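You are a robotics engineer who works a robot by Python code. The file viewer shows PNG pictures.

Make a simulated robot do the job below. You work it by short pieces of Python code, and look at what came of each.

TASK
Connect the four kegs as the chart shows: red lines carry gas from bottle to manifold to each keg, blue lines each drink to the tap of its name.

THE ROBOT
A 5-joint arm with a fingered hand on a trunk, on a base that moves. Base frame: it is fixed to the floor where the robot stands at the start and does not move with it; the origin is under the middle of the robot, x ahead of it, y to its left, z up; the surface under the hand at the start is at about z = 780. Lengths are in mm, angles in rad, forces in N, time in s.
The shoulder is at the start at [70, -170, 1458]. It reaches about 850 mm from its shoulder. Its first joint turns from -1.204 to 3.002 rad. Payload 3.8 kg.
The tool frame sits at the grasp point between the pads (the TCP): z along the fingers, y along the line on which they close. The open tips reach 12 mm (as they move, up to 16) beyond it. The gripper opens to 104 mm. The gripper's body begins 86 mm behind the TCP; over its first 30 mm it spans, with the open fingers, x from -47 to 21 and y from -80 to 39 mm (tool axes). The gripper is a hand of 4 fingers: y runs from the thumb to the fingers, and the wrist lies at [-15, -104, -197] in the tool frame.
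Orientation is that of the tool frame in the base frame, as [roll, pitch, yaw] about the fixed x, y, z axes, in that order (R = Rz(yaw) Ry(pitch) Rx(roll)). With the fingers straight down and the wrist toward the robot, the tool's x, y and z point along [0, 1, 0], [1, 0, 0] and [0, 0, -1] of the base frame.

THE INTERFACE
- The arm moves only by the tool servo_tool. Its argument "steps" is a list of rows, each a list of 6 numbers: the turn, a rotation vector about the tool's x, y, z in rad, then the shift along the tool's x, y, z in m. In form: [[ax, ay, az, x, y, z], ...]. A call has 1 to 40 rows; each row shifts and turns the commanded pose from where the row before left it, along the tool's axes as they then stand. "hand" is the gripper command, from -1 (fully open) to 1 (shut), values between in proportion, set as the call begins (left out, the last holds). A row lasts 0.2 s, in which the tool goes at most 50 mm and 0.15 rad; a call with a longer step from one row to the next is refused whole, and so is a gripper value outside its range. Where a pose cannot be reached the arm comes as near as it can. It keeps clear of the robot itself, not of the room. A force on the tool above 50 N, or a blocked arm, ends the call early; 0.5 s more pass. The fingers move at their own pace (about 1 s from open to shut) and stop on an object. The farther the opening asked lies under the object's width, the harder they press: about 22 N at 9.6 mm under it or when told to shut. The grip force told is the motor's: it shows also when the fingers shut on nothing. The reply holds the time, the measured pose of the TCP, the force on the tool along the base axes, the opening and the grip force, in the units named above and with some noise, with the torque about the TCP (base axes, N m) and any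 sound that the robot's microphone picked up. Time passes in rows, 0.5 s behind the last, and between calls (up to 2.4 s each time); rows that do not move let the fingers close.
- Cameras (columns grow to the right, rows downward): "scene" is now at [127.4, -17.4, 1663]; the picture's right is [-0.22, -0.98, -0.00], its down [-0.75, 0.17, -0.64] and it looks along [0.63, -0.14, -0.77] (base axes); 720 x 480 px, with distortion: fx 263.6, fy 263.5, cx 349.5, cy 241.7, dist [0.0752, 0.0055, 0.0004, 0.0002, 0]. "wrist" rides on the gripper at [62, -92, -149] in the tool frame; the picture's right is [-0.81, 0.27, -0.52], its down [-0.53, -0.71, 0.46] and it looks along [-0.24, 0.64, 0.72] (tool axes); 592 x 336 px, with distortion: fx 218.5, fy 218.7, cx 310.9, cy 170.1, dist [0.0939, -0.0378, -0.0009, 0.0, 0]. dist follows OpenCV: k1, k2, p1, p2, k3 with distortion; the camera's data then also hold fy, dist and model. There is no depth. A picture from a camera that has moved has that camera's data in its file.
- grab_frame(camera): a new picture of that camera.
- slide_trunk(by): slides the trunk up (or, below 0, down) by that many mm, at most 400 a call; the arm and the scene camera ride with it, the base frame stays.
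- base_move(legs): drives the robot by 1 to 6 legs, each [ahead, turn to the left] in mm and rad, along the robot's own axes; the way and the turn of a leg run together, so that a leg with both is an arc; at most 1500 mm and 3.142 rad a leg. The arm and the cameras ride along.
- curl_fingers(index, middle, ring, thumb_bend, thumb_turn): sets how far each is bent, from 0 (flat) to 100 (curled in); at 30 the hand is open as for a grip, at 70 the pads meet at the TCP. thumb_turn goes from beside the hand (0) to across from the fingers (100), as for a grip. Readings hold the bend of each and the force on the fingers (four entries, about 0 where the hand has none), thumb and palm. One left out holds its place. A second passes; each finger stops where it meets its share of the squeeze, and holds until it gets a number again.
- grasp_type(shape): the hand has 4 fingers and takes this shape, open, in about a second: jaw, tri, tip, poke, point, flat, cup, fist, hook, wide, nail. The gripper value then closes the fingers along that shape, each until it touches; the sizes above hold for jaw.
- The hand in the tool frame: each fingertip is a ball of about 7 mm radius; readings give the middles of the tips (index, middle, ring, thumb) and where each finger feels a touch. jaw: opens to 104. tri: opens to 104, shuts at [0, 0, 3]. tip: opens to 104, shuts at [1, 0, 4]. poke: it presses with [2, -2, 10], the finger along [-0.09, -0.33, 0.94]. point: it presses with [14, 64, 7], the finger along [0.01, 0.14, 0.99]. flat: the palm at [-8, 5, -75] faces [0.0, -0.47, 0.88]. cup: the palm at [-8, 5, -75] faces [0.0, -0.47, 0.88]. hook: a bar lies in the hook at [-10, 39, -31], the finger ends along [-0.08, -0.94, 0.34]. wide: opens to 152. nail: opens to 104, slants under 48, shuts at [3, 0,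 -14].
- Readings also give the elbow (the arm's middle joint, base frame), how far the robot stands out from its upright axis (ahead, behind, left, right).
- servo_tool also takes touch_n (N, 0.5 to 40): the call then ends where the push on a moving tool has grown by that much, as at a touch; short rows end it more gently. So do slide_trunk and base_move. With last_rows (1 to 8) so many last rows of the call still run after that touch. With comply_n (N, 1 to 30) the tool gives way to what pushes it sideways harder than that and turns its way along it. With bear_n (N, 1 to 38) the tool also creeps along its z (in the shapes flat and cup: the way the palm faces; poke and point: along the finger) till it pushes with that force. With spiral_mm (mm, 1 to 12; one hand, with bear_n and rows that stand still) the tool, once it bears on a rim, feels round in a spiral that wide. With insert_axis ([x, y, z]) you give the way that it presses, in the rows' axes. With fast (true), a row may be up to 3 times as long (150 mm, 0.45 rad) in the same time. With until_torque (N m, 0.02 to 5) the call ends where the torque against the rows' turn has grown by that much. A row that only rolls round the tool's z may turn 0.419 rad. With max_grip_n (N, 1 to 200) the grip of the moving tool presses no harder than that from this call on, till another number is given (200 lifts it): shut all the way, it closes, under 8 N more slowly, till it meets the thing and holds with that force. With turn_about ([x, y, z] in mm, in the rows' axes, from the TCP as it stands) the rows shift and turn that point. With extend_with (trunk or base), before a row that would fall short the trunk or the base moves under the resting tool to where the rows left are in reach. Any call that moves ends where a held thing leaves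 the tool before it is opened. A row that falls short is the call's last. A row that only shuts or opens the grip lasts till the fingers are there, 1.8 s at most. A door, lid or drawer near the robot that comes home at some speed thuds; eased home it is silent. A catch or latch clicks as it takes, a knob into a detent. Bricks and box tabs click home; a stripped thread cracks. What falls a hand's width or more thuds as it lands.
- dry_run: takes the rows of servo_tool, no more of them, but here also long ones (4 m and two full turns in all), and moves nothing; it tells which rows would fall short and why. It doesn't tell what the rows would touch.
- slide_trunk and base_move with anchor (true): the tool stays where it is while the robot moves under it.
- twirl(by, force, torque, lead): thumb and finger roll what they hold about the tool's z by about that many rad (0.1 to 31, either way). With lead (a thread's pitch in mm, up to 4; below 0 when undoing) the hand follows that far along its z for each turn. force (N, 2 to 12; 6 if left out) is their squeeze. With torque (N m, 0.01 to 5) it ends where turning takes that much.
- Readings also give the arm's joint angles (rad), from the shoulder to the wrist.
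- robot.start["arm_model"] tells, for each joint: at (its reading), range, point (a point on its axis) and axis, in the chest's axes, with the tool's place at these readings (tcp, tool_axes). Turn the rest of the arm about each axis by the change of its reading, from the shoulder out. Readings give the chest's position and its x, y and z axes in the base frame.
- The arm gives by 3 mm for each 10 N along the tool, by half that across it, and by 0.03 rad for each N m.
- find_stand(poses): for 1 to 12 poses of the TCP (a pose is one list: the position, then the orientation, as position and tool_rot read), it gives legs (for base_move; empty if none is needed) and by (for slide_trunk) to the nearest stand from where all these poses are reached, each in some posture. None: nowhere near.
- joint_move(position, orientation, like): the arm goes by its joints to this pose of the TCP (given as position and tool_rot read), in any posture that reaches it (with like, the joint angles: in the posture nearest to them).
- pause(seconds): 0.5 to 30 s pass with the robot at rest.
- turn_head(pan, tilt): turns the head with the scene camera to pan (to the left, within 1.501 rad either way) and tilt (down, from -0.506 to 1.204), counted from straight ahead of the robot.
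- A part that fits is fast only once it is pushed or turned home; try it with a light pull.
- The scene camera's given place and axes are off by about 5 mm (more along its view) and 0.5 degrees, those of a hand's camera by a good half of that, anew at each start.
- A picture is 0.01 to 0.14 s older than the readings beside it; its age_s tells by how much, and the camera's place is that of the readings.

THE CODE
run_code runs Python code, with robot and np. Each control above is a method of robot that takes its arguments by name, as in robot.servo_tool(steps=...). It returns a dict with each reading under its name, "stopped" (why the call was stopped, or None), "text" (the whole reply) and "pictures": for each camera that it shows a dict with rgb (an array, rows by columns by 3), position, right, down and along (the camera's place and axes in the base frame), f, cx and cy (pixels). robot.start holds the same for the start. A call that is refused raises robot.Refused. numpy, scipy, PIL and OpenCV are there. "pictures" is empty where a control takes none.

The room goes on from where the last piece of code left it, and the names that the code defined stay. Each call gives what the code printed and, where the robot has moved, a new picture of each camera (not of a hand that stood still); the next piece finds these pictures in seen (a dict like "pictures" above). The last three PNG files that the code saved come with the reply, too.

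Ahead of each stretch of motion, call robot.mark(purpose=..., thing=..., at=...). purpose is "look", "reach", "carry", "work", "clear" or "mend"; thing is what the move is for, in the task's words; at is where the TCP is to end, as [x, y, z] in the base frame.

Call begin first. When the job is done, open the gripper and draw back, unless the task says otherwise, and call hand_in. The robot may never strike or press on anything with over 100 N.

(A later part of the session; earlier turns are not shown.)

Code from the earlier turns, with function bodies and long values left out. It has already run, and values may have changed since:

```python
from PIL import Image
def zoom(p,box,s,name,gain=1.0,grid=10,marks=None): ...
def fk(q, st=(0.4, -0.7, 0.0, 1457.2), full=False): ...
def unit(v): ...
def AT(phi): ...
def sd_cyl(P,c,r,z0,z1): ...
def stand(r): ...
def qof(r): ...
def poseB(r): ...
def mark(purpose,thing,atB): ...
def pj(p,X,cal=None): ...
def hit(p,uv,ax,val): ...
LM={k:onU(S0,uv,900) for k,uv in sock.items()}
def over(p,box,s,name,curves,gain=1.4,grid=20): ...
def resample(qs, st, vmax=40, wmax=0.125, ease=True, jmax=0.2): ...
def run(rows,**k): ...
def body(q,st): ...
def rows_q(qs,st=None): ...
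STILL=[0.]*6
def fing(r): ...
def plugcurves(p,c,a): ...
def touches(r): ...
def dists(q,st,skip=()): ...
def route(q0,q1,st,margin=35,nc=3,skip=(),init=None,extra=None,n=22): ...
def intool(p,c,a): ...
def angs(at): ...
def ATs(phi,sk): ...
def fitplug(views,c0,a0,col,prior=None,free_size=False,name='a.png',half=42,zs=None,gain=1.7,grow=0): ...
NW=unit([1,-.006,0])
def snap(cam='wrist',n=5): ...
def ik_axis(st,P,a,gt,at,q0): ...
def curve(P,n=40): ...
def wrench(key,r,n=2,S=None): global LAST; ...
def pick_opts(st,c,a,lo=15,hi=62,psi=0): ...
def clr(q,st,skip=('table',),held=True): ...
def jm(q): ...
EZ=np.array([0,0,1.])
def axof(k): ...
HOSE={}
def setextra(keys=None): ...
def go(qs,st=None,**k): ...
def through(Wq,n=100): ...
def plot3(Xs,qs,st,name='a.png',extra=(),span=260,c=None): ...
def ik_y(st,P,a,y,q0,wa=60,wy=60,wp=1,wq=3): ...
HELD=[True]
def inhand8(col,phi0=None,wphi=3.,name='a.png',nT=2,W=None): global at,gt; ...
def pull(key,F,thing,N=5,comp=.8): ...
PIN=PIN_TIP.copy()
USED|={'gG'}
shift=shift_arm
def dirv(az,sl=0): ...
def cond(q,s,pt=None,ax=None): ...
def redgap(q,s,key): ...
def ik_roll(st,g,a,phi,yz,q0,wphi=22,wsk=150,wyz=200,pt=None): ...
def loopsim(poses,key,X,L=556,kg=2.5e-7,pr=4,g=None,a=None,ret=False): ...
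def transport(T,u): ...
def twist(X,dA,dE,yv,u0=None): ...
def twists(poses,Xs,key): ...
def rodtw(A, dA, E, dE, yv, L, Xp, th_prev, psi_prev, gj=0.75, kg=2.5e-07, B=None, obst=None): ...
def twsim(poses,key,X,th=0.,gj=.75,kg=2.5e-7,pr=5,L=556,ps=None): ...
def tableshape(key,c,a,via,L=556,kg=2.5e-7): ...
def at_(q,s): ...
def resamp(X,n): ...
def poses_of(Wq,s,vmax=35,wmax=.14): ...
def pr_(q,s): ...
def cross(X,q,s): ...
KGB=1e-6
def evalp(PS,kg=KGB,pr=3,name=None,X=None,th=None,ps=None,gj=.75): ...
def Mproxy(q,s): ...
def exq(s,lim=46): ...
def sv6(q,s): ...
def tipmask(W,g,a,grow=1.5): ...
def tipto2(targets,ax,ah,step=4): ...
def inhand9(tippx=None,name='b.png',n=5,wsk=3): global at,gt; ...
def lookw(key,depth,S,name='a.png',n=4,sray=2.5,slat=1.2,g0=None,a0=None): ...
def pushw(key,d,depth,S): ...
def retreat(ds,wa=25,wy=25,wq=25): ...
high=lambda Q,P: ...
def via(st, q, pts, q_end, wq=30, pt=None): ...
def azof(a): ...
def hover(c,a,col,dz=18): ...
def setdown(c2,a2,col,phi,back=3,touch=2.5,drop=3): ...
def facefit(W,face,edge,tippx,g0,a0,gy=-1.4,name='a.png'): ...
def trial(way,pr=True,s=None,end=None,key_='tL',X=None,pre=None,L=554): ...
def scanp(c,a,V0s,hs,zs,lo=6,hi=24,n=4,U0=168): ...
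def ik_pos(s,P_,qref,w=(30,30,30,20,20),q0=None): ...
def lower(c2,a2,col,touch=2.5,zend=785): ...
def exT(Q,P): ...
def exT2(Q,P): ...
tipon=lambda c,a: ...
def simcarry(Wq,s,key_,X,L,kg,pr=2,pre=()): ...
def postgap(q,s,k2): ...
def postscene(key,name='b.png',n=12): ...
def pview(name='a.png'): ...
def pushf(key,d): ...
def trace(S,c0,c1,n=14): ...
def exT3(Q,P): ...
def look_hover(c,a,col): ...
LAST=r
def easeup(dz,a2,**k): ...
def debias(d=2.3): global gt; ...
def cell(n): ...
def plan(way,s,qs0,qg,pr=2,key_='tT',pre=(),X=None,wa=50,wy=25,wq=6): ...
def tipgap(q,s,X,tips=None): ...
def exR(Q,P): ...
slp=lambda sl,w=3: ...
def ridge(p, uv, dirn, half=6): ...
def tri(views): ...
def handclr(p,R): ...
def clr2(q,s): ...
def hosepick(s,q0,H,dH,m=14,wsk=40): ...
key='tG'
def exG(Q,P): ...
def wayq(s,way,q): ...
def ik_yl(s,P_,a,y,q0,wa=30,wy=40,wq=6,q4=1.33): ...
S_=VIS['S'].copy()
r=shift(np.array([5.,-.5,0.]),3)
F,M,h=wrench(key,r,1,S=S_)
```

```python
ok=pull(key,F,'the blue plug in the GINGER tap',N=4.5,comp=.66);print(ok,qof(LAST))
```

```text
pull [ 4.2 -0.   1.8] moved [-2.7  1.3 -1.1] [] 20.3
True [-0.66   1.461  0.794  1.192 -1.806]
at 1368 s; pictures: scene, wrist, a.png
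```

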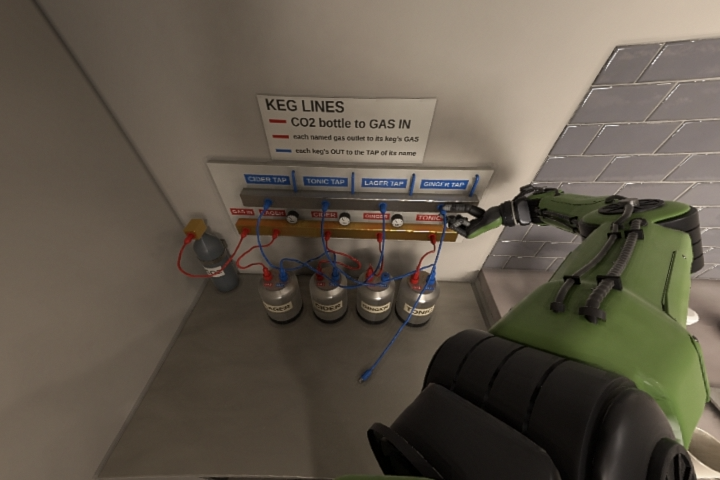

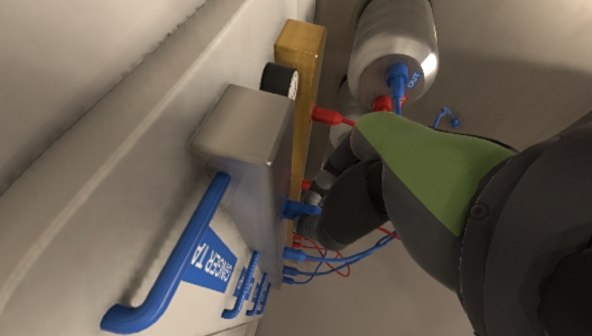

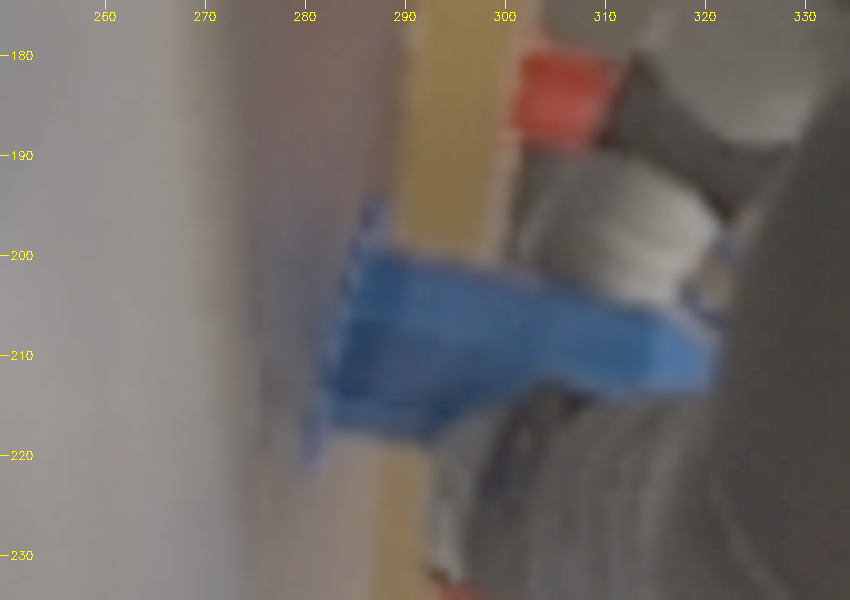

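```python
USED.add('tG')
p,R=poseB(LAST);st=stand(LAST)
qs=retreat([-R[:,2]*12,-R[:,2]*27-NW*4],wa=25,wy=25,wq=30);print(qs.round(2),[clr(q,st)[:2] for q in qs]);assert qs[:,3].max()<1.5
mark('clear','blue line plug in the GINGER tap',p-R[:,2]*27-NW*4)
run([STILL]*2+rows_q(qs),hand=.35);HELD[0]=False
S=snap('scene',8)
zoom(S,(340,190,480,400),4.5,'a.png',1.7,10)
c0=hit(S,[366.5,374.5],2,792)
for sl in (5,12,20,28):
    cc,aa=fitplug([S],c0,dirv(125,sl),'b',slp(sl,1.),half=16,name='b.png' if sl==20 else None,grow=0);print(sl,cc.round(1),azof(aa),round(fitplug.cost,2))
```

```text
[[-0.66  1.46  0.79  1.19 -1.81]
 [-0.67  1.45  0.76  1.23 -1.82]
 [-0.68  1.44  0.72  1.29 -1.84]] [(24, 'tapbar'), (28, 'tapbar'), (37, 'tapbar')]
t=1370.8 stop=None P=[ 880.5 -535.9 1198.1] F=[ 0.1 -0.4  0.1] T=[-0.02 -0.    0.  ] w=34.9 gf=0.0 q=[-0.681  1.436  0.716  1.295 -1.836] st=[ 170.573 -300.012    0.748 1467.5  ]
    ["joints allow a turn about the tool's z of: [0.0, 0.0]"]
5 [ 587.3 -307.6  789.3] 135.4 0.94
12 [ 586.7 -307.5  790.9] 135.9 1.02
20 [ 587.1 -308.4  792.7] 132.5 0.8
28 [ 586.6 -308.6  795.3] 132.5 0.69
at 1371 s; pictures: scene, wrist, a.png, b.png
```

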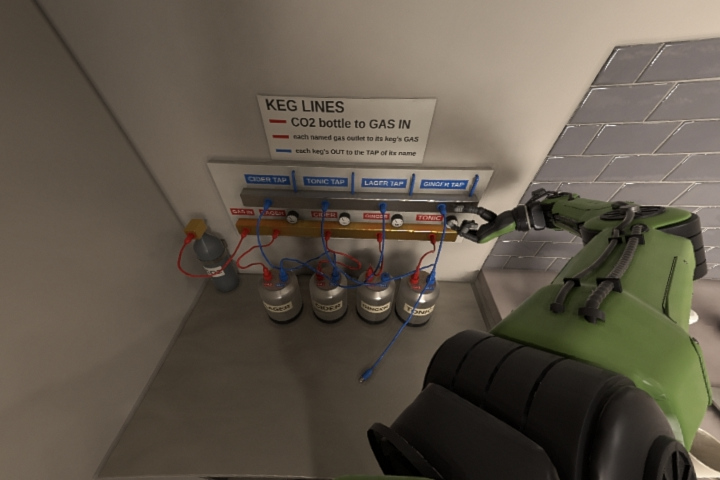

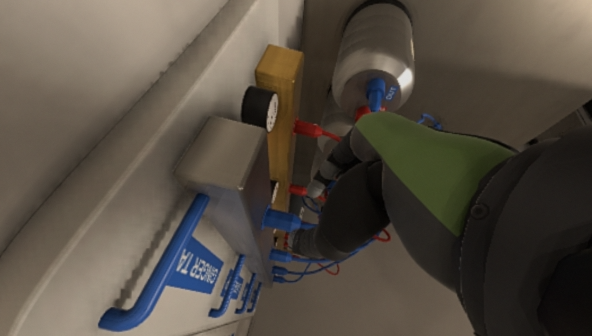

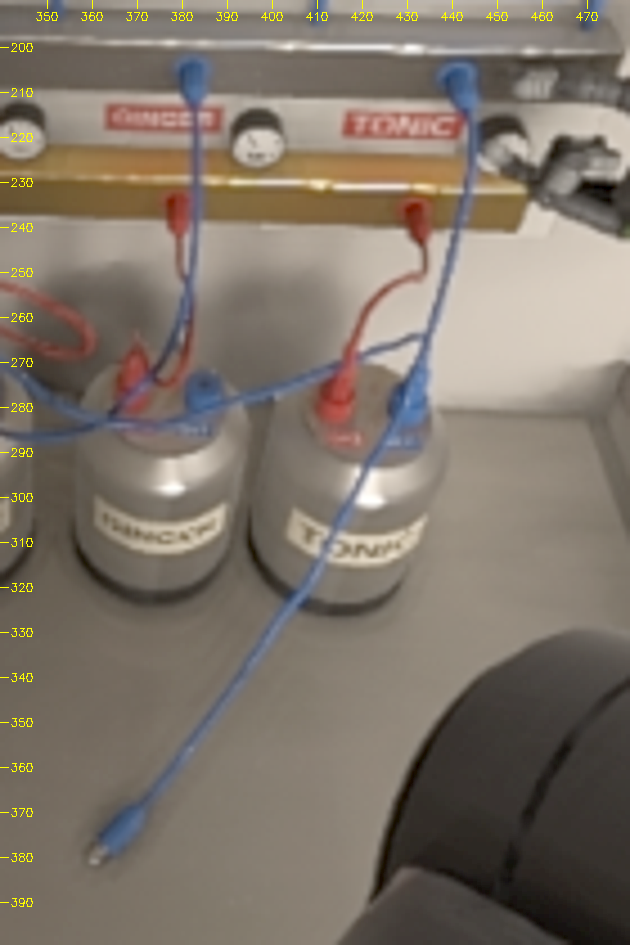

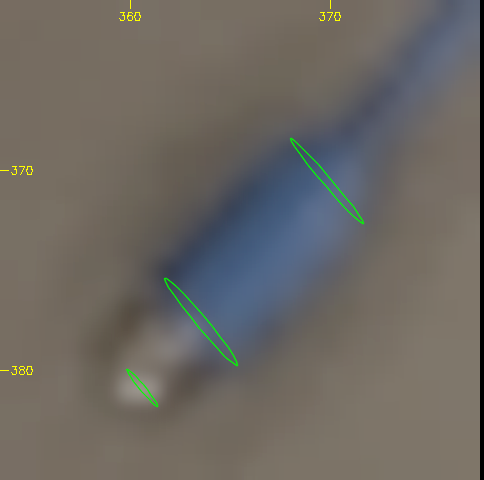

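```python
cT,aT=np.array([587.,-308.4,793.]),dirv(133,21);st=stand(LAST);key='kGo'
XB1=tableshape('tG',cT,aT,[[800,-500,1120],[740,-460,950],[670,-390,850]],L=554,kg=KGB);X0=resamp(XB1,24)
Image.fromarray(over(S,(340,190,480,400),4,None,[XB1],1.7,10)).save('a.png')
for psi in (-12,0,12):
    print(psi,[(round(h,2),z,round(ph),round(q[4],2)) for h in (.55,st[2],.9,1.05) for z in (1400,st[3]) for ph,q in pick_opts((st[0],st[1],h,z),cT-aT*2.5,aT,-6,44,psi) if jm(q)>.08])
gt=PIN+AT(15)*3
for ph in (10,16,22):
    at=AT(ph)
    for h in (.6,st[2],.9):
        s=(st[0],st[1],h,st[3]);q,e=ik_axis(s,LM[key]+EZ*14,-EZ,gt,at,[-.45,.9,1.3,.5,-.5]);print(ph,round(h,2),q.round(2),round(e),fk(q,s)[1][:,1].round(2),redgap(q,s,key),clr(q,s)[:3],round(cond(q,s)),{k:round(v.min()) for k,v in dists(q,s).items() if k in('kegG','kegT')},[round((sd_cyl(body(q,s)[0],LM[k][:2],8.5,970,1030)-body(q,s)[1]).min()) for k in ('kTg','kTo')])
```

```text
len 554
-12 [(0.55, 1400, 4, np.float64(-0.17)), (0.55, np.float64(1467.5), 3, np.float64(-0.21)), (np.float64(0.75), 1400, 14, np.float64(0.25)), (np.float64(0.75), np.float64(1467.5), 12, np.float64(0.16)), (0.9, 1400, 25, np.float64(0.65)), (0.9, np.float64(1467.5), 20, np.float64(0.45)), (1.05, 1400, 41, np.float64(1.01)), (1.05, np.float64(1467.5), 31, np.float64(0.77))]
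0 [(0.55, 1400, 7, np.float64(-0.12)), (0.55, np.float64(1467.5), 7, np.float64(-0.16)), (np.float64(0.75), 1400, 11, np.float64(0.27)), (np.float64(0.75), np.float64(1467.5), 12, np.float64(0.18)), (0.9, 1400, 17, np.float64(0.59)), (0.9, np.float64(1467.5), 16, np.float64(0.45)), (1.05, 1400, 30, np.float64(1.01)), (1.05, np.float64(1467.5), 23, np.float64(0.77))]
12 [(0.55, 1400, 10, np.float64(-0.08)), (0.55, np.float64(1467.5), 11, np.float64(-0.11)), (np.float64(0.75), 1400, 9, np.float64(0.18)), (np.float64(0.75), np.float64(1467.5), 11, np.float64(0.19)), (0.9, 1400, 10, np.float64(0.45)), (0.9, np.float64(1467.5), 12, np.float64(0.41)), (1.05, 1400, 12, np.float64(0.79)), (1.05, np.float64(1467.5), 14, np.float64(0.64))]
10 0.6 [-0.24  0.58  1.4   0.28 -0.9 ] 0 [-0.01  1.    0.  ] (np.float64(18.0), 19) (-4, 'x7', 16) 61 {'kegG': -14, 'kegT': 44} [48, 92]
10 0.75 [-0.37  0.79  1.21  0.68 -0.73] 0 [-0.31  0.95 -0.  ] (np.float64(31.2), 19) (-9, 'x7', 18) 64 {'kegG': -14, 'kegT': 30} [30, 69]
10 0.9 [-0.43  0.88  0.9   1.09 -0.68] 0 [-0.54  0.84 -0.  ] (np.float64(40.5), 20) (-7, 'x7', 18) 69 {'kegG': -14, 'kegT': 16} [10, 40]
16 0.6 [-0.25  0.59  1.49  0.11 -0.81] 0 [0.05 1.   0.  ] (np.float64(13.7), 19) (-2, 'x7', 16) 60 {'kegG': -16, 'kegT': 48} [50, 96]
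16 0.75 [-0.41  0.84  1.3   0.54 -0.63] 0 [-0.29  0.96 -0.  ] (np.float64(27.9), 19) (-8, 'x7', 18) 63 {'kegG': -16, 'kegT': 35} [31, 71]
16 0.9 [-0.49  0.94  0.99  0.99 -0.59] 0 [-0.54  0.84 -0.  ] (np.float64(37.7), 20) (-9, 'x7', 18) 73 {'kegG': -16, 'kegT': 21} [9, 41]
22 0.6 [-0.24  0.6   1.57 -0.08 -0.72] 0 [0.13 0.99 0.  ] (np.float64(8.5), 19) (-8, 'x5', 15) 59 {'kegG': -18, 'kegT': 51} [53, 100]
22 0.75 [-0.45  0.88  1.4   0.39 -0.51] 0 [-0.24  0.97  0.  ] (np.float64(23.6), 19) (-4, 'x7', 18) 58 {'kegG': -18, 'kegT': 40} [33, 74]
22 0.9 [-0.55  0.99  1.08  0.89 -0.48] 0 [-0.54  0.84  0.  ] (np.float64(34.7), 20) (-10, 'x7', 18) 75 {'kegG': -18, 'kegT': 27} [9, 44]
at 1371 s; pictures: a.png
```

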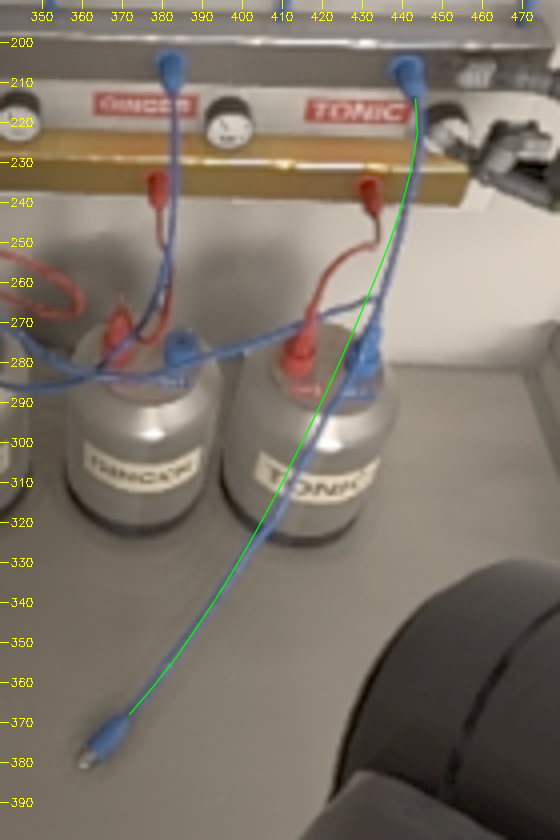

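```python
gt,at=PIN+AT(12)*3+[0,0,.5],AT(12)
ph,qP=pick_opts(st,cT-aT*2.5,aT,-6,44)[0];print(ph,qP.round(2))
qg,e=ik_axis(st,LM[key]+EZ*42,-EZ,gt,at,[-.4,.8,1.25,.65,-.7]);print(qg.round(2),fk(qg,st)[1][:,1].round(2))
def plan2(way,qs0,qg,pr=2,wa=50,wy=50,wq=4):
    Wq=[qs0]
    for P_,a_,y_ in way: Wq.append(ik_y(st,P_,a_,y_,Wq[-1],wa=wa,wy=wy,wq=wq))
    Wq.append(qg);return (Wq,)+simcarry(Wq,st,'tG',X0,554,KGB,pr=pr)
A=plan2([((592,-300,860),(-.62,.66,-.42),(.7,.68,.1)),((625,-270,950),(-.5,.7,-.5),(.4,.72,.55)),((690,-270,1040),(-.3,.6,-.74),(-.1,.78,.62)),((760,-315,1085),(-.1,.25,-.96),(-.25,.92,.28)),((812,-355,1065),(0,0,-1),(-.3,.95,0))],qP,qg)
plot3(A[2][::2]+[A[2][-1]],[qg],st,span=280,c=(740,-400,1020),extra=[curve(HOSE[k],45) for k in ('R1','R2','R3','B4','B3','R4','B2')])
```

```text
11.552208964987779 [-0.42  0.29  1.48 -0.41  0.18]
[-0.43  0.9   1.28  0.69 -0.64] [-0.39  0.92 -0.  ]
0 [-0.46  0.3   1.59 -0.46  0.18] [ 594. -307.  818.] [-0.62  0.69 -0.36] [0.73 0.68 0.03] [13.  1.  4.] (35, 20) (60, 'table') 105
2 [-0.54  0.35  1.76 -0.5   0.19] [ 592. -303.  860.] [-0.65  0.66 -0.38] [0.69 0.72 0.08] [26. -5.  7.] (40, 20) (101, 'table') 102
4 [-0.6   0.44  1.78 -0.28  0.2 ] [ 608. -303.  887.] [-0.67  0.63 -0.4 ] [0.59 0.78 0.23] [ 30. -17.   7.] (43, 20) (110, 'kegG') 97
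6 [-0.62  0.49  1.78 -0.07  0.2 ] [ 620. -286.  919.] [-0.69  0.6  -0.4 ] [0.47 0.79 0.39] [ 31. -27.   5.] (46, 20) (107, 'kegG') 93
8 [-0.63  0.54  1.78  0.13  0.2 ] [ 626. -265.  955.] [-0.71  0.58 -0.4 ] [0.34 0.78 0.53] [ 29. -36.   0.] (47, 20) (113, 'x7') 91
10 [-0.61  0.56  1.74  0.33  0.16] [ 635. -249.  985.] [-0.71  0.56 -0.43] [0.19 0.74 0.65] [ 26. -43.  -5.] (47, 20) (105, 'x3') 91
12 [-0.57  0.58  1.66  0.54  0.07] [ 648. -243. 1008.] [-0.67  0.54 -0.5 ] [0.02 0.69 0.72] [ 21. -51.  -9.] (47, 20) (93, 'x3') 92
14 [-0.53  0.59  1.57  0.73 -0.05] [ 663. -246. 1025.] [-0.6   0.53 -0.6 ] [-0.15  0.66  0.74] [ 18. -55.  -7.] (46, 20) (78, 'x3') 93
16 [-0.49  0.62  1.47  0.88 -0.19] [ 681. -258. 1036.] [-0.48  0.52 -0.71] [-0.31  0.66  0.69] [ 12. -60.  -7.] (43, 22) (62, 'x3') 94
18 [-0.48  0.7   1.41  0.95 -0.31] [ 707. -281. 1044.] [-0.35  0.44 -0.82] [-0.43  0.71  0.56] [  8. -67.   2.] (39, 22) (39, 'x3') 98
20 [-0.47  0.84  1.38  0.97 -0.39] [ 740. -301. 1066.] [-0.24  0.33 -0.91] [-0.54  0.74  0.4 ] [  6. -74.  23.] (36, 22) (9, 'x3') 104
22 [-0.47  0.95  1.35  0.95 -0.48] [ 773. -320. 1082.] [-0.11  0.2  -0.97] [-0.6   0.77  0.23] [  5. -76.  50.] (35, 22) (5, 'x3') 109
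24 [-0.49  1.01  1.33  0.81 -0.54] [ 806. -346. 1068.] [-0.03  0.05 -1.  ] [-0.54  0.84  0.06] [ 17. -73.  95.] (40, 22) (-15, 'x6') 104
26 [-0.43  0.9   1.28  0.69 -0.64] [ 823. -361. 1032.] [-0. -0. -1.] [-0.39  0.92 -0.  ] [  9. -71.  82.] (38, 22) (-9, 'x7') 92
My [13, 20, 26, 29, 30, 31, 31, 30, 29, 27, 26, 23, 21, 21, 18, 13, 12, 9, 8, 8, 6, 5, 5, 10, 17, 20, 9]
at 1371 s; pictures: a.png
```

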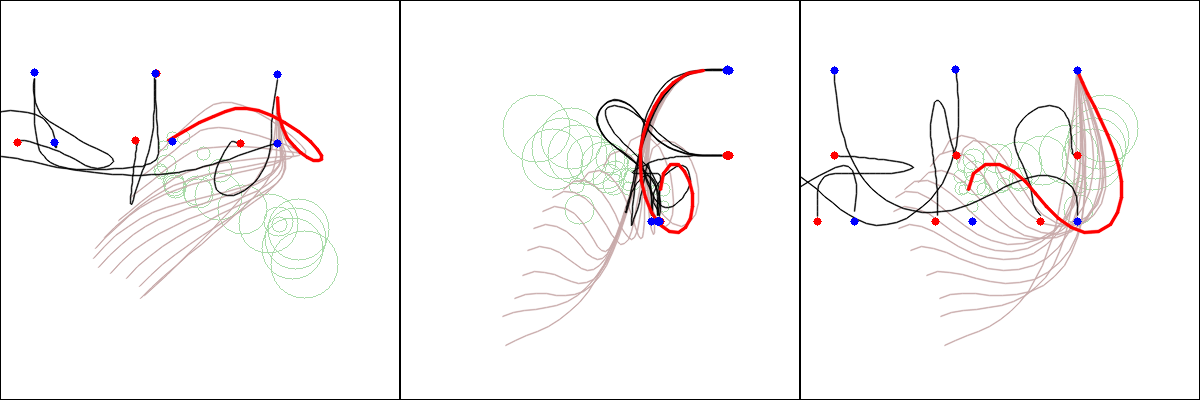

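```python
OB=np.vstack([curve(HOSE['R4'],40),curve(HOSE['B2'],70)[30:],[LM[k]+EZ*z for k in ('kTg','kTo') for z in (-15,-5,5,15,25)]]);OR=np.r_[[9]*40,[9]*40,[13]*10]
def twsim2(poses,key,X,th=0.,gj=.75,kg=KGB,L=554,ps=None):
    A=LM[key]-axof(key)*33;dA=-axof(key);Xs=[];Ms=[]
    for i,(q,s) in enumerate(poses):
        p_,R=fk(q,s);Pb,rb=body(q,s);keep=[j for j in range(len(rb)) if j not in(25,26,27)]
        if ps is None: ps=twist(X,dA,R@at,R[:,1])
        X,th,ps=rodtw(A,dA,p_+R@(gt-at*19),R@at,R[:,1],L,X,th,ps,gj,kg,(np.vstack([Pb[keep],OB]),np.r_[rb[keep],OR]));t=unit(X[-1]-X[-2]);Me=np.cross(R@at,t)*2/(L/(len(X)-1))*2600;Xs.append(X);Ms.append((R[:,1]@Me,np.cross(R[:,1],R@at)@Me,np.degrees(th)))
    return Xs,np.array(Ms)
def plan3(way,qs0,qg,pr=2,wa=50,wy=50,wq=4,name='a.png'):
    Wq=[qs0]
    for P_,a_,y_ in way: Wq.append(ik_y(st,P_,a_,y_,Wq[-1],wa=wa,wy=wy,wq=wq))
    Wq.append(qg);PS=poses_of(Wq,st,vmax=20,wmax=.09);Xs,Ms=twsim2(PS,'tG',resamp(XB1,36))
    for i in list(range(0,len(PS)-1,pr))+[len(PS)-1]:
        q,s_=PS[i];p,R=fk(q,s_);D=dists(q,s_);print(i,q.round(2),(p+R@gt).round(),(R@at).round(2),R[:,1].round(2),Ms[i].round(),cross(Xs[i],q,s_)[:2],{k:round(v.min()) for k,v in D.items() if k[0]=='x' and v.min()<15})
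    plot3(Xs[::2]+[Xs[-1]],[qg],st,name=name,span=260,c=(740,-400,1020),extra=[curve(HOSE[k],45) for k in ('R1','R2','R3','B4','B3','R4','B2')]);return Wq,PS,Xs,Ms
A=plan3([((592,-305,860),(-.62,.66,-.42),(.7,.68,.1)),((620,-295,950),(-.5,.7,-.5),(.4,.72,.55)),((675,-320,1030),(-.3,.55,-.78),(-.1,.8,.58)),((745,-368,1066),(-.1,.22,-.97),(-.3,.92,.25)),((806,-366,1060),(0,0,-1),(-.35,.93,0))],qP,qg)
```

```text
len 554
0 [-0.46  0.3   1.56 -0.45  0.18] [ 594. -309.  813.] [-0.62  0.69 -0.36] [0.74 0.68 0.03] [12.  2. -1.] (28, 20) {}
2 [-0.51  0.33  1.72 -0.49  0.19] [ 595. -299.  850.] [-0.63  0.68 -0.36] [0.71 0.7  0.08] [22. -5.  8.] (31, 20) {}
4 [-0.6   0.42  1.76 -0.41  0.22] [ 596. -326.  866.] [-0.66  0.64 -0.39] [0.66 0.74 0.11] [29. -8.  8.] (33, 20) {}
6 [-0.65  0.52  1.77 -0.2   0.26] [ 612. -324.  891.] [-0.69  0.61 -0.4 ] [0.56 0.79 0.24] [ 32. -18.   9.] (35, 20) {}
8 [-0.68  0.58  1.77 -0.01  0.29] [ 619. -310.  920.] [-0.72  0.58 -0.38] [0.45 0.81 0.38] [ 32. -27.   8.] (36, 20) {}
10 [-0.69  0.62  1.77  0.17  0.3 ] [ 621. -290.  951.] [-0.75  0.55 -0.36] [0.34 0.79 0.51] [ 30. -35.   4.] (37, 20) {}
12 [-0.68  0.64  1.74  0.36  0.27] [ 623. -274.  978.] [-0.76  0.52 -0.37] [0.22 0.75 0.62] [ 26. -42.  -0.] (37, 20) {}
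14 [-0.65  0.65  1.67  0.55  0.2 ] [ 629. -269.  998.] [-0.75  0.5  -0.43] [0.07 0.71 0.7 ] [ 24. -46.  -3.] (37, 20) {}
16 [-0.62  0.65  1.58  0.74  0.1 ] [ 638. -272. 1012.] [-0.71  0.49 -0.51] [-0.08  0.67  0.74] [ 19. -54.  -8.] (37, 20) {}
18 [-0.58  0.66  1.48  0.92 -0.02] [ 649. -283. 1021.] [-0.63  0.48 -0.61] [-0.22  0.63  0.74] [ 12. -61. -14.] (36, 20) {}
20 [-0.55  0.68  1.37  1.07 -0.16] [ 662. -301. 1026.] [-0.52  0.48 -0.71] [-0.35  0.63  0.69] [  4. -66. -21.] (34, 20) {}
22 [-0.53  0.71  1.28  1.15 -0.3 ] [ 681. -323. 1027.] [-0.39  0.44 -0.81] [-0.45  0.67  0.59] [ -3. -70. -29.] (32, 22) {}
24 [-0.52  0.8   1.23  1.18 -0.4 ] [ 709. -347. 1037.] [-0.28  0.36 -0.89] [-0.54  0.71  0.45] [-13. -73. -27.] (29, 22) {}
26 [-0.51  0.9   1.19  1.2  -0.48] [ 739. -364. 1056.] [-0.16  0.26 -0.95] [-0.61  0.73  0.3 ] [ -7. -76.  11.] (29, 20) {}
28 [-0.51  0.97  1.23  1.08 -0.55] [ 773. -363. 1069.] [-0.05  0.15 -0.99] [-0.62  0.77  0.15] [-17. -81.  11.] (19, 22) {'x6': 11}
30 [-0.5   1.    1.28  0.86 -0.58] [ 805. -364. 1059.] [-0.01  0.02 -1.  ] [-0.54  0.84  0.02] [-41. -69. -21.] (3, 22) {'x5': 11, 'x6': -4, 'x7': 12}
32 [-0.43  0.9   1.28  0.69 -0.64] [ 823. -361. 1032.] [-0. -0. -1.] [-0.39  0.92 -0.  ] [-42. -62. -27.] (10, 21) {'x5': 3, 'x6': 4, 'x7': -9}
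at 1371 s; pictures: a.png
```

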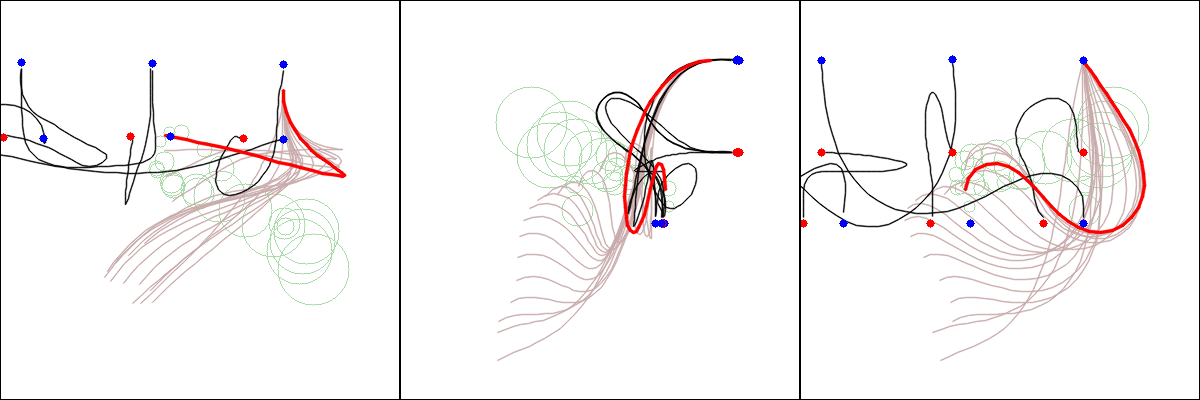

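```python
WAY=[((592,-305,860),(-.62,.66,-.42),(.7,.68,.1)),((620,-295,950),(-.5,.7,-.5),(.4,.72,.55)),((675,-320,1030),(-.3,.55,-.78),(-.1,.8,.58)),((745,-365,1066),(-.1,.22,-.97),(-.3,.92,.25)),((806,-364,1060),(0,0,-1),(-.35,.93,0))]
X=XB1.copy();X[:,1]-=14*np.exp(-((X[:,2]-1030)/110)**2);HOSE['B1']=X;setextra(['R5','R2','R1','R3','B4','B3','R4','B2','B1'])
q0=qof(LAST);gt=PIN.copy()
qH=ik_roll(st,cT-aT*2.5+EZ*42,aT,12,0,qP,wphi=10,wyz=150);print(qH.round(2),angs(fk(qH,st)[1].T@aT))
Wq=[q0]
for P_,f in (((810,-552,1190),.08),((700,-530,1130),.28),((610,-440,1010),.58),((585,-345,895),.86)):
    Wq.append(ik_pos(st,np.array(P_,float),q0*(1-f)+qH*f,w=(20,20,20,35,30)))
Wq.append(qH)
def exR(Q,P):
    t=np.linspace(0,1,len(Q));return np.r_[np.maximum(0,P[:,0]-np.interp(t,[0,.3,1],[885,700,620]))*1.,np.maximum(0,P[:,1]+np.interp(P[:,0],[620,760,885],[280,540,535]))*1.,np.maximum(0,Q[:,3]-1.36)*300]
B=route(q0,qH,st,margin=45,nc=4,n=30,init=Wq[1:-1],extra=exR)
qs2=resample(B,st,vmax=42,wmax=.135,jmax=.16);print(len(qs2))
for q in list(qs2[::2])+[qs2[-1]]: p,R=fk(q,st);print(q.round(2),p.round(),R[:,2].round(2),clr(q,st,())[:2],round(sv6(q,st)),tipgap(q,st,X))
```

```text
[-0.49  0.31  1.68 -0.56  0.18] phi 11.3 skew -0.0
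28
[-0.68  1.44  0.72  1.3  -1.84] [ 879. -535. 1198.] [0.4  0.91 0.08] (25, 'x8') 165 22
[-0.73  1.35  0.75  1.3  -1.75] [ 842. -551. 1149.] [0.48 0.88 0.06] (44, 'x8') 156 34
[-0.79  1.22  0.82  1.29 -1.66] [ 784. -556. 1091.] [0.56 0.83 0.05] (70, 'x8') 141 42
[-0.82  1.08  0.95  1.24 -1.56] [ 723. -536. 1040.] [0.64 0.76 0.03] (91, 'x8') 126 64
[-0.83  0.95  1.11  1.1  -1.41] [ 684. -498. 1001.] [ 0.74  0.67 -0.02] (96, 'x8') 113 69
[-0.81  0.86  1.25  0.93 -1.22] [ 667. -460.  973.] [ 0.82  0.56 -0.13] (91, 'x8') 103 66
[-0.78  0.78  1.36  0.75 -1.03] [ 660. -427.  952.] [ 0.86  0.44 -0.26] (85, 'x8') 95 60
[-0.75  0.71  1.45  0.57 -0.82] [ 655. -400.  934.] [ 0.86  0.32 -0.4 ] (80, 'x8') 89 56
[-0.71  0.65  1.53  0.4  -0.63] [ 649. -376.  920.] [ 0.81  0.22 -0.54] (78, 'x8') 87 55
[-0.67  0.58  1.59  0.23 -0.43] [ 643. -354.  907.] [ 0.73  0.14 -0.67] (79, 'x8') 88 54
[-0.63  0.51  1.64  0.06 -0.25] [ 635. -334.  895.] [ 0.61  0.07 -0.79] (79, 'x8') 91 55
[-0.59  0.44  1.68 -0.12 -0.08] [ 624. -317.  882.] [ 0.47  0.02 -0.88] (80, 'x8') 95 54
[-0.54  0.37  1.7  -0.32  0.08] [ 609. -305.  865.] [ 0.3  -0.03 -0.95] (77, 'x8') 99 49
[-0.5   0.32  1.69 -0.52  0.17] [ 592. -307.  844.] [ 0.14 -0.1  -0.98] (61, 'x8') 104 41
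[-0.49  0.31  1.68 -0.56  0.18] [ 589. -310.  839.] [ 0.11 -0.12 -0.99] (55, 'x8') 106 39
at 1371 s; pictures: none, as the robot has not moved
```

```python
mark('reach','the free plug of the blue GINGER line',cT+EZ*45)
r=go(qs2,hand=.42)
W1=snap(n=4);P,R=W1['pose'];ims=[]
for sl in (10,17,24,31):
    c,a=fitplug([W1],cT,dirv(133,sl),'b',slp(sl),half=40,name=None,grow=-1);print(sl,c.round(1),azof(a),round(fitplug.cost,2),(P+R@PIN-c+a*2.5).round(1),angs(R.T@a))
    uv=pj(W1,cT).round().astype(int);ims.append(over(W1,(uv[0]-40,uv[1]-26,uv[0]+35,uv[1]+22),8,None,plugcurves(W1,c,a),1.8,10))
Image.fromarray(np.vstack([np.hstack(ims[:2]),np.hstack(ims[2:])])).save('a.png')
```

```text
t=1376.6 stop=None P=[ 588.9 -310.   841.8] F=[ 0.6 -1.4 -0.8] T=[ 0.   -0.02 -0.02] w=30.8 gf=0.0 q=[-0.494  0.314  1.689 -0.56   0.188] st=[ 170.288 -300.149    0.748 1467.5  ]
    ["joints allow a turn about the tool's z of: [0.0, 0.0]"]
10 [ 589.2 -307.3  790.6] 137.3 5.56 [-2.   0.1 46.9] phi 0.6 skew -4.5
17 [ 588.2 -307.3  792.1] 134.6 4.8 [-0.8  0.1 45.1] phi 7.6 skew -1.8
24 [ 587.6 -307.7  793.8] 131.2 4.38 [-0.   0.6 43.1] phi 14.6 skew 1.3
31 [ 586.4 -308.3  796.5] 126.1 3.55 [ 1.4  1.2 40.1] phi 21.8 skew 5.6
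at 1377 s; pictures: scene, wrist, a.png
```

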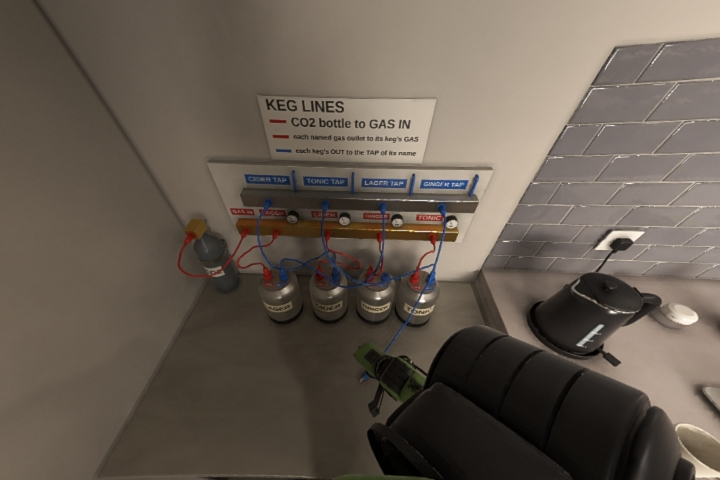

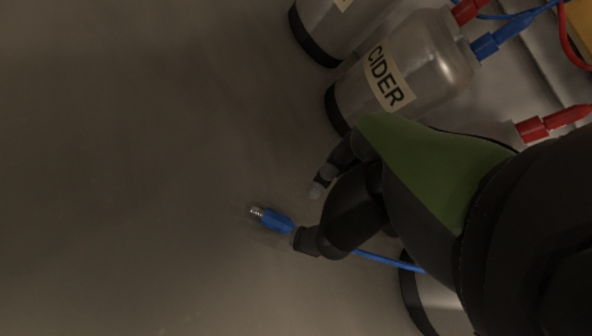

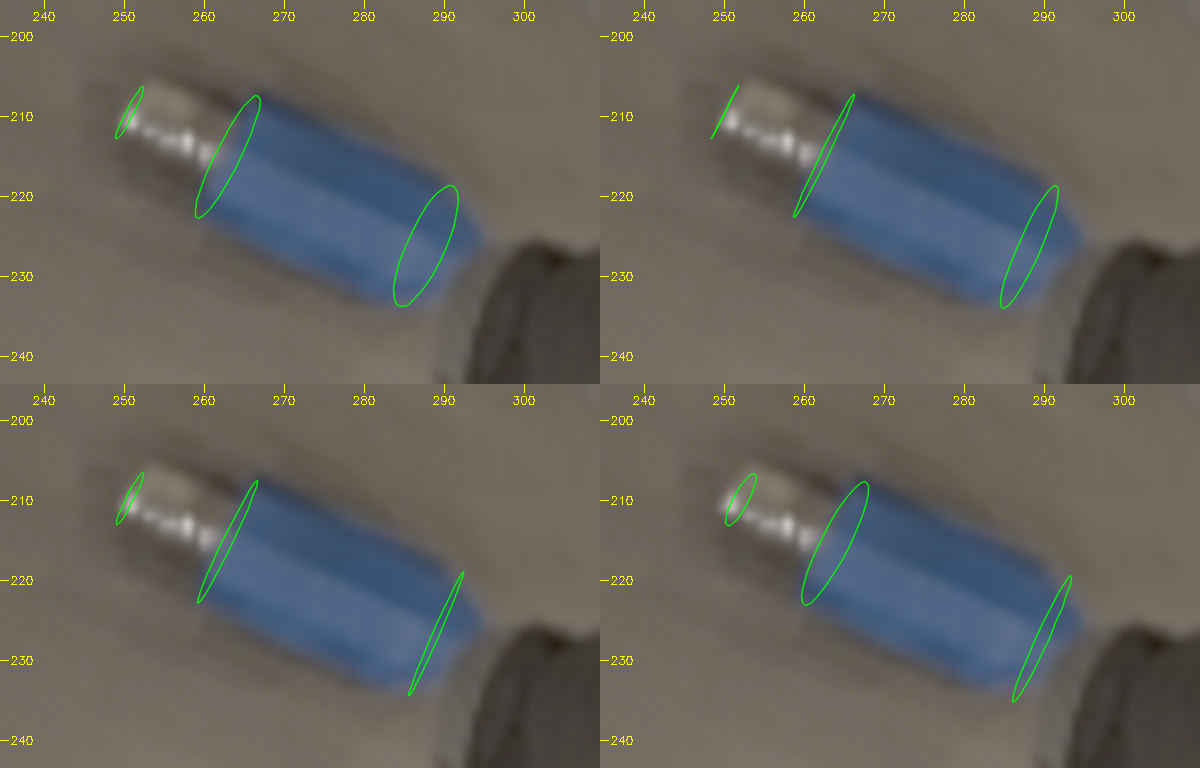

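```python
cT,aT=np.array([587.8,-307.6,793.2]),dirv(132,22)
st=stand(LAST);q0=qof(LAST);pm,Rm=W1['pose'];pf,Rf=fk(q0,st);off=(pf+Rf@PIN)-(pm+Rm@PIN);print(off.round(1))
q1=ik_roll(st,cT-aT*2.5+off+EZ*20,aT,13,0,q0,wphi=10,wyz=150);q2=ik_roll(st,cT-aT*2.5+off-EZ*.5,aT,13,0,q1,wphi=10,wyz=150);print(q2.round(2),angs(fk(q2,st)[1].T@aT))
r=go(resample(through([q0,q1,q2]),st,vmax=14,wmax=.06),hand=.48);fing(r)
W2=snap(n=3);P,R=W2['pose'];ims=[]
for sl in (15,22,29):
    c,a=fitplug([W2],cT,dirv(132,sl),'b',slp(sl),half=34,name=None,grow=-2);g_,a_=intool(W2,c,a);print(sl,c.round(1),azof(a),round(fitplug.cost,2),g_.round(1),angs(a_),'offset',round((g_[2]-3.3)*a_[0]-(g_[0]-.3)*a_[2],1))
    ims.append(over(W2,(262,180,335,240),6,None,plugcurves(W2,c,a),1.8,10))
Image.fromarray(np.hstack(ims)).save('a.png');print(P.round(1),touches(r))
c,a=fitplug([W1,W2],cT,aT,'b',slp(22,.3),half=34,name=None,grow=-2);g_,a_=intool(W2,c,a);print(c.round(1),azof(a),np.degrees(np.arcsin(-a[2])).round(1),round(fitplug.cost,2),g_.round(1),angs(a_))
```

```text
[-1.  -0.6 -0.8]
[-0.42  0.27  1.48 -0.42  0.16] phi 13.2 skew 0.0
t=1377.9 stop=None P=[ 588.3 -309.3  796.8] F=[-0.7 -0.4 -0.1] T=[-0.    0.02  0.02] w=27.3 gf=0.0 q=[-0.422  0.269  1.485 -0.433  0.147] st=[ 170.163 -299.963    0.748 1467.5  ]
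    ["joints allow a turn about the tool's z of: [0.0, 0.0]"]
   tips [[0.2, 20.8, 3.9], [-9.2, -4.1, -46.7], [-25.4, -7.3, -56.2], [-0.2, -20.6, 3.2]] forces [0.0, 0.0, 0.1, 0.0, 0.1, 0.0] bend [59.0, 93.0, 95.0, 59.0, 100.0]
15 [ 587.5 -308.8  791.6] 135.0 2.32 [2.3 1.1 4.8] phi 6.0 skew -2.4 offset 1.2
22 [ 586.3 -308.9  793. ] 130.5 2.02 [2.8 0.1 3.2] phi 12.9 skew 1.8 offset -0.6
29 [ 585.  -309.7  795.7] 124.9 2.43 [ 2.7 -1.4  0.6] phi 20.1 skew 6.7 offset -3.4
[ 587.8 -310.6  796.7] []
[ 588.1 -308.1  791.5] 133.2 20.1 16.79 [2.4 2.  4.8] phi 11.1 skew -0.7
at 1378 s; pictures: scene, wrist, a.png
```

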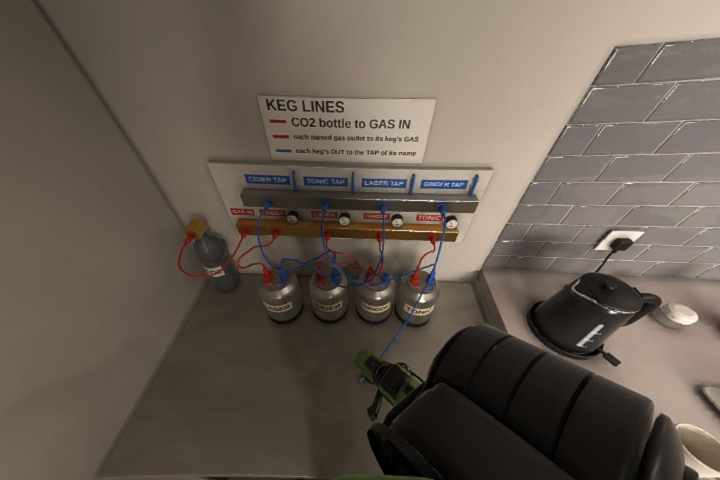

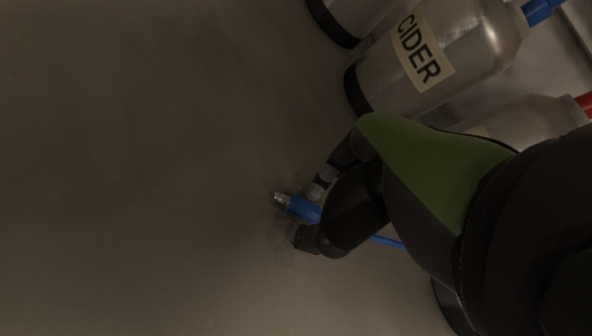

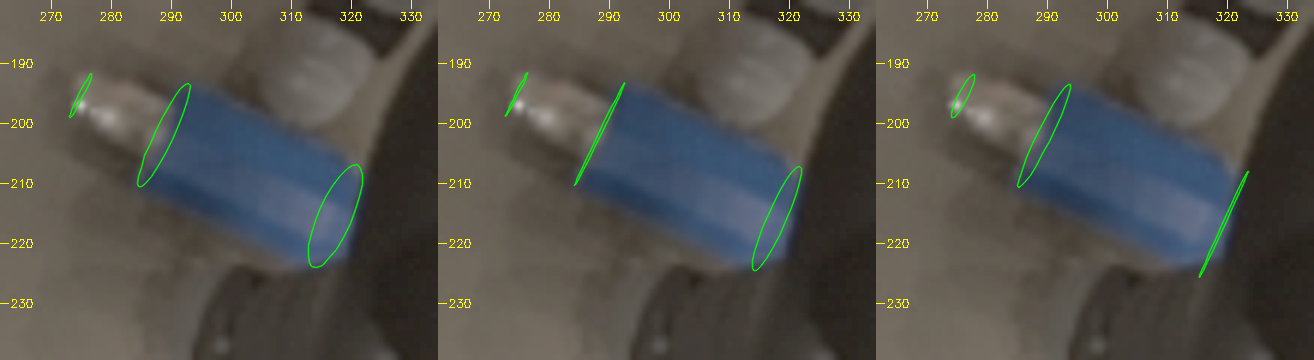

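```python
r=run([STILL]*5,hand=1);fing(r);HELD[0]=True
gt,at=np.array([2.6,-.3,5.]),ATs(12,0);inhand8('b',12,2.5,name='b.png',nT=0)
```

```text
t=1380.1 stop=None P=[ 588.5 -309.3  796.9] F=[-0.2  1.1  0.2] T=[-0.02 -0.   -0.02] w=9.7 gf=22.2 q=[-0.422  0.269  1.485 -0.433  0.147] st=[ 170.288 -300.149    0.748 1467.5  ]
    ['mean force: [0.09, -0.03, 0.04]', 'touch: [[1.0, 5.9, 3.9], -, -, [0.1, -8.6, 1.2]]', "joints allow a turn about the tool's z of: [0.0, 0.0]"]
   tips [[1.7, 9.9, 3.8], [-7.8, -2.5, -57.2], [-25.6, -5.1, -65.4], [-2.2, -14.2, 2.2]] forces [20.2, 0.0, 0.1, 0.0, 20.3, 0.1] bend [67.0, 100.0, 100.0, 64.0, 100.0]
   in hand [-1.  -1.4  6.4] phi 15.1 skew -0.5 offset 3.3 ym -1.5 cost 14.7 tip px [275.5 201.8] 20.2 [1.7, 9.9, 3.8] [-2.2, -14.2, 2.2]
at 1380 s; pictures: scene, wrist, b.png
```

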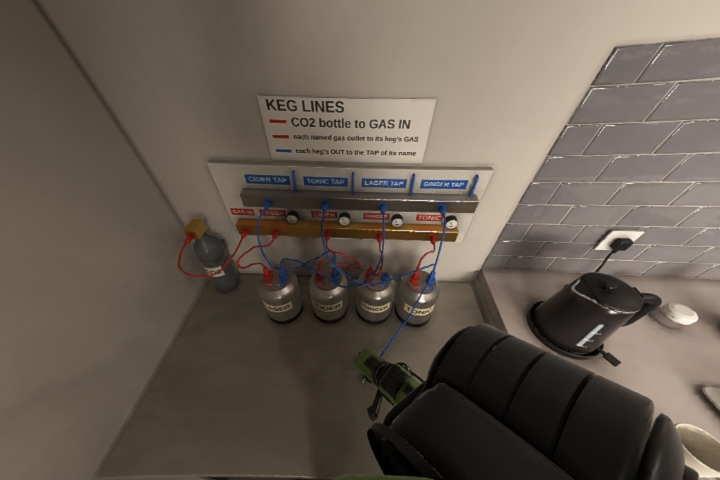

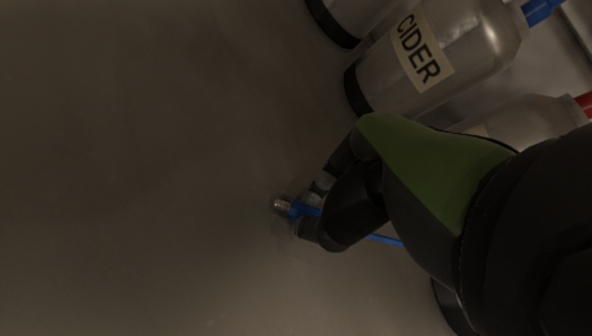

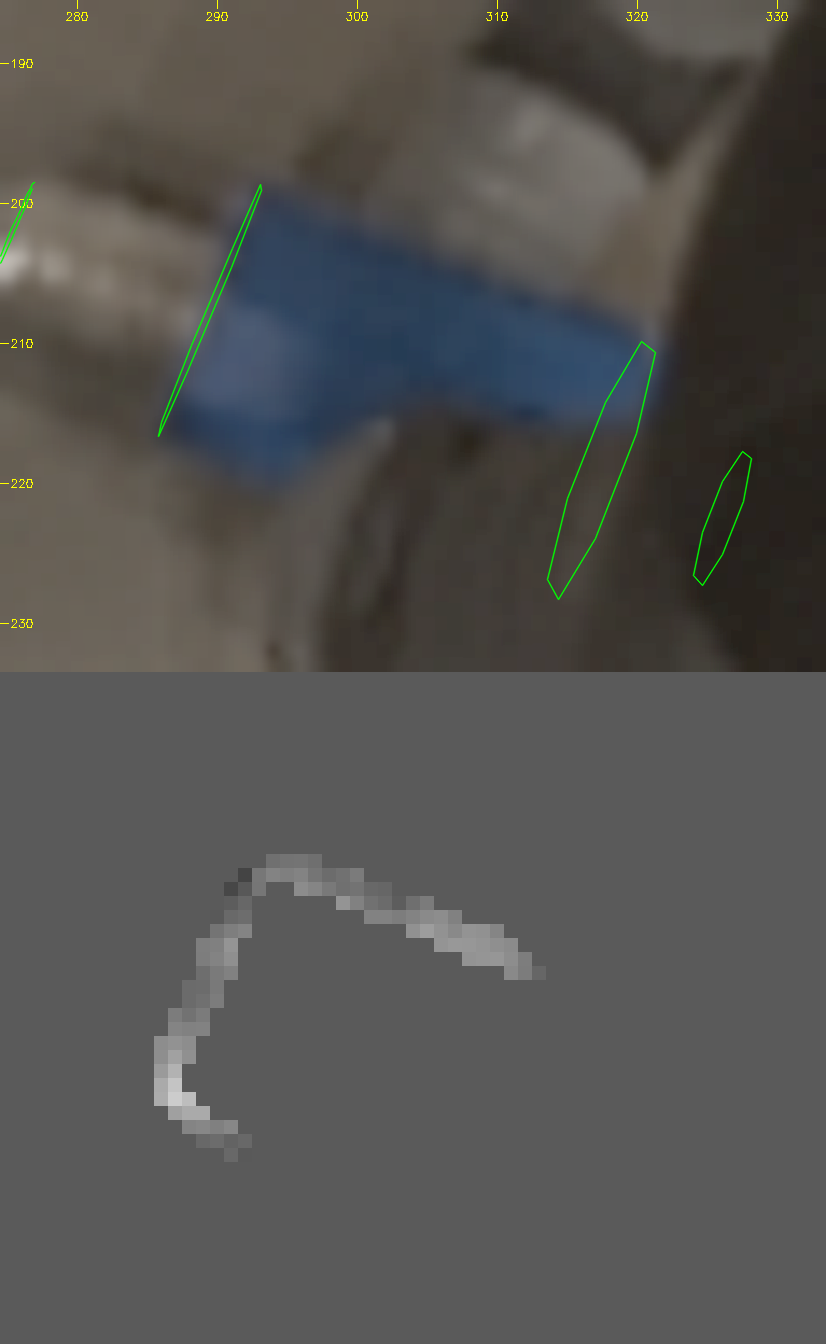

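```python
Ts=[]
for i in range(4):
    r=robot.pause(seconds=.5);LAST=r;T=touches(r);Ts.append([T[0],T[3]])
Ts=np.array(Ts);print(Ts.mean(0).round(1),Ts.std(0).round(1),LAST['fingertips'],LAST['finger forces'])
inhand8('b',13,2.5,name='b.png',nT=0)
```

```text
[[ 1.4  6.   3.9]
 [ 0.2 -9.2  2.3]] [[0.6 0.1 0.4]
 [1.  0.3 0.5]] [[1.7, 9.9, 3.8], [-7.8, -2.4, -58.6], [-25.3, -3.7, -65.6], [2.9, -14.5, 1.8]] [19.8, 0.0, 0.1, 0.1, 19.9, 0.0]
   in hand [ 1.3 -1.5  6.1] phi 11.3 skew 7.8 offset 2.5 ym -1.6 cost 7.7 tip px [275.7 195.9] 19.8 [1.7, 9.9, 3.8] [2.9, -14.5, 1.8]
at 1382 s; pictures: scene, wrist, b.png
```

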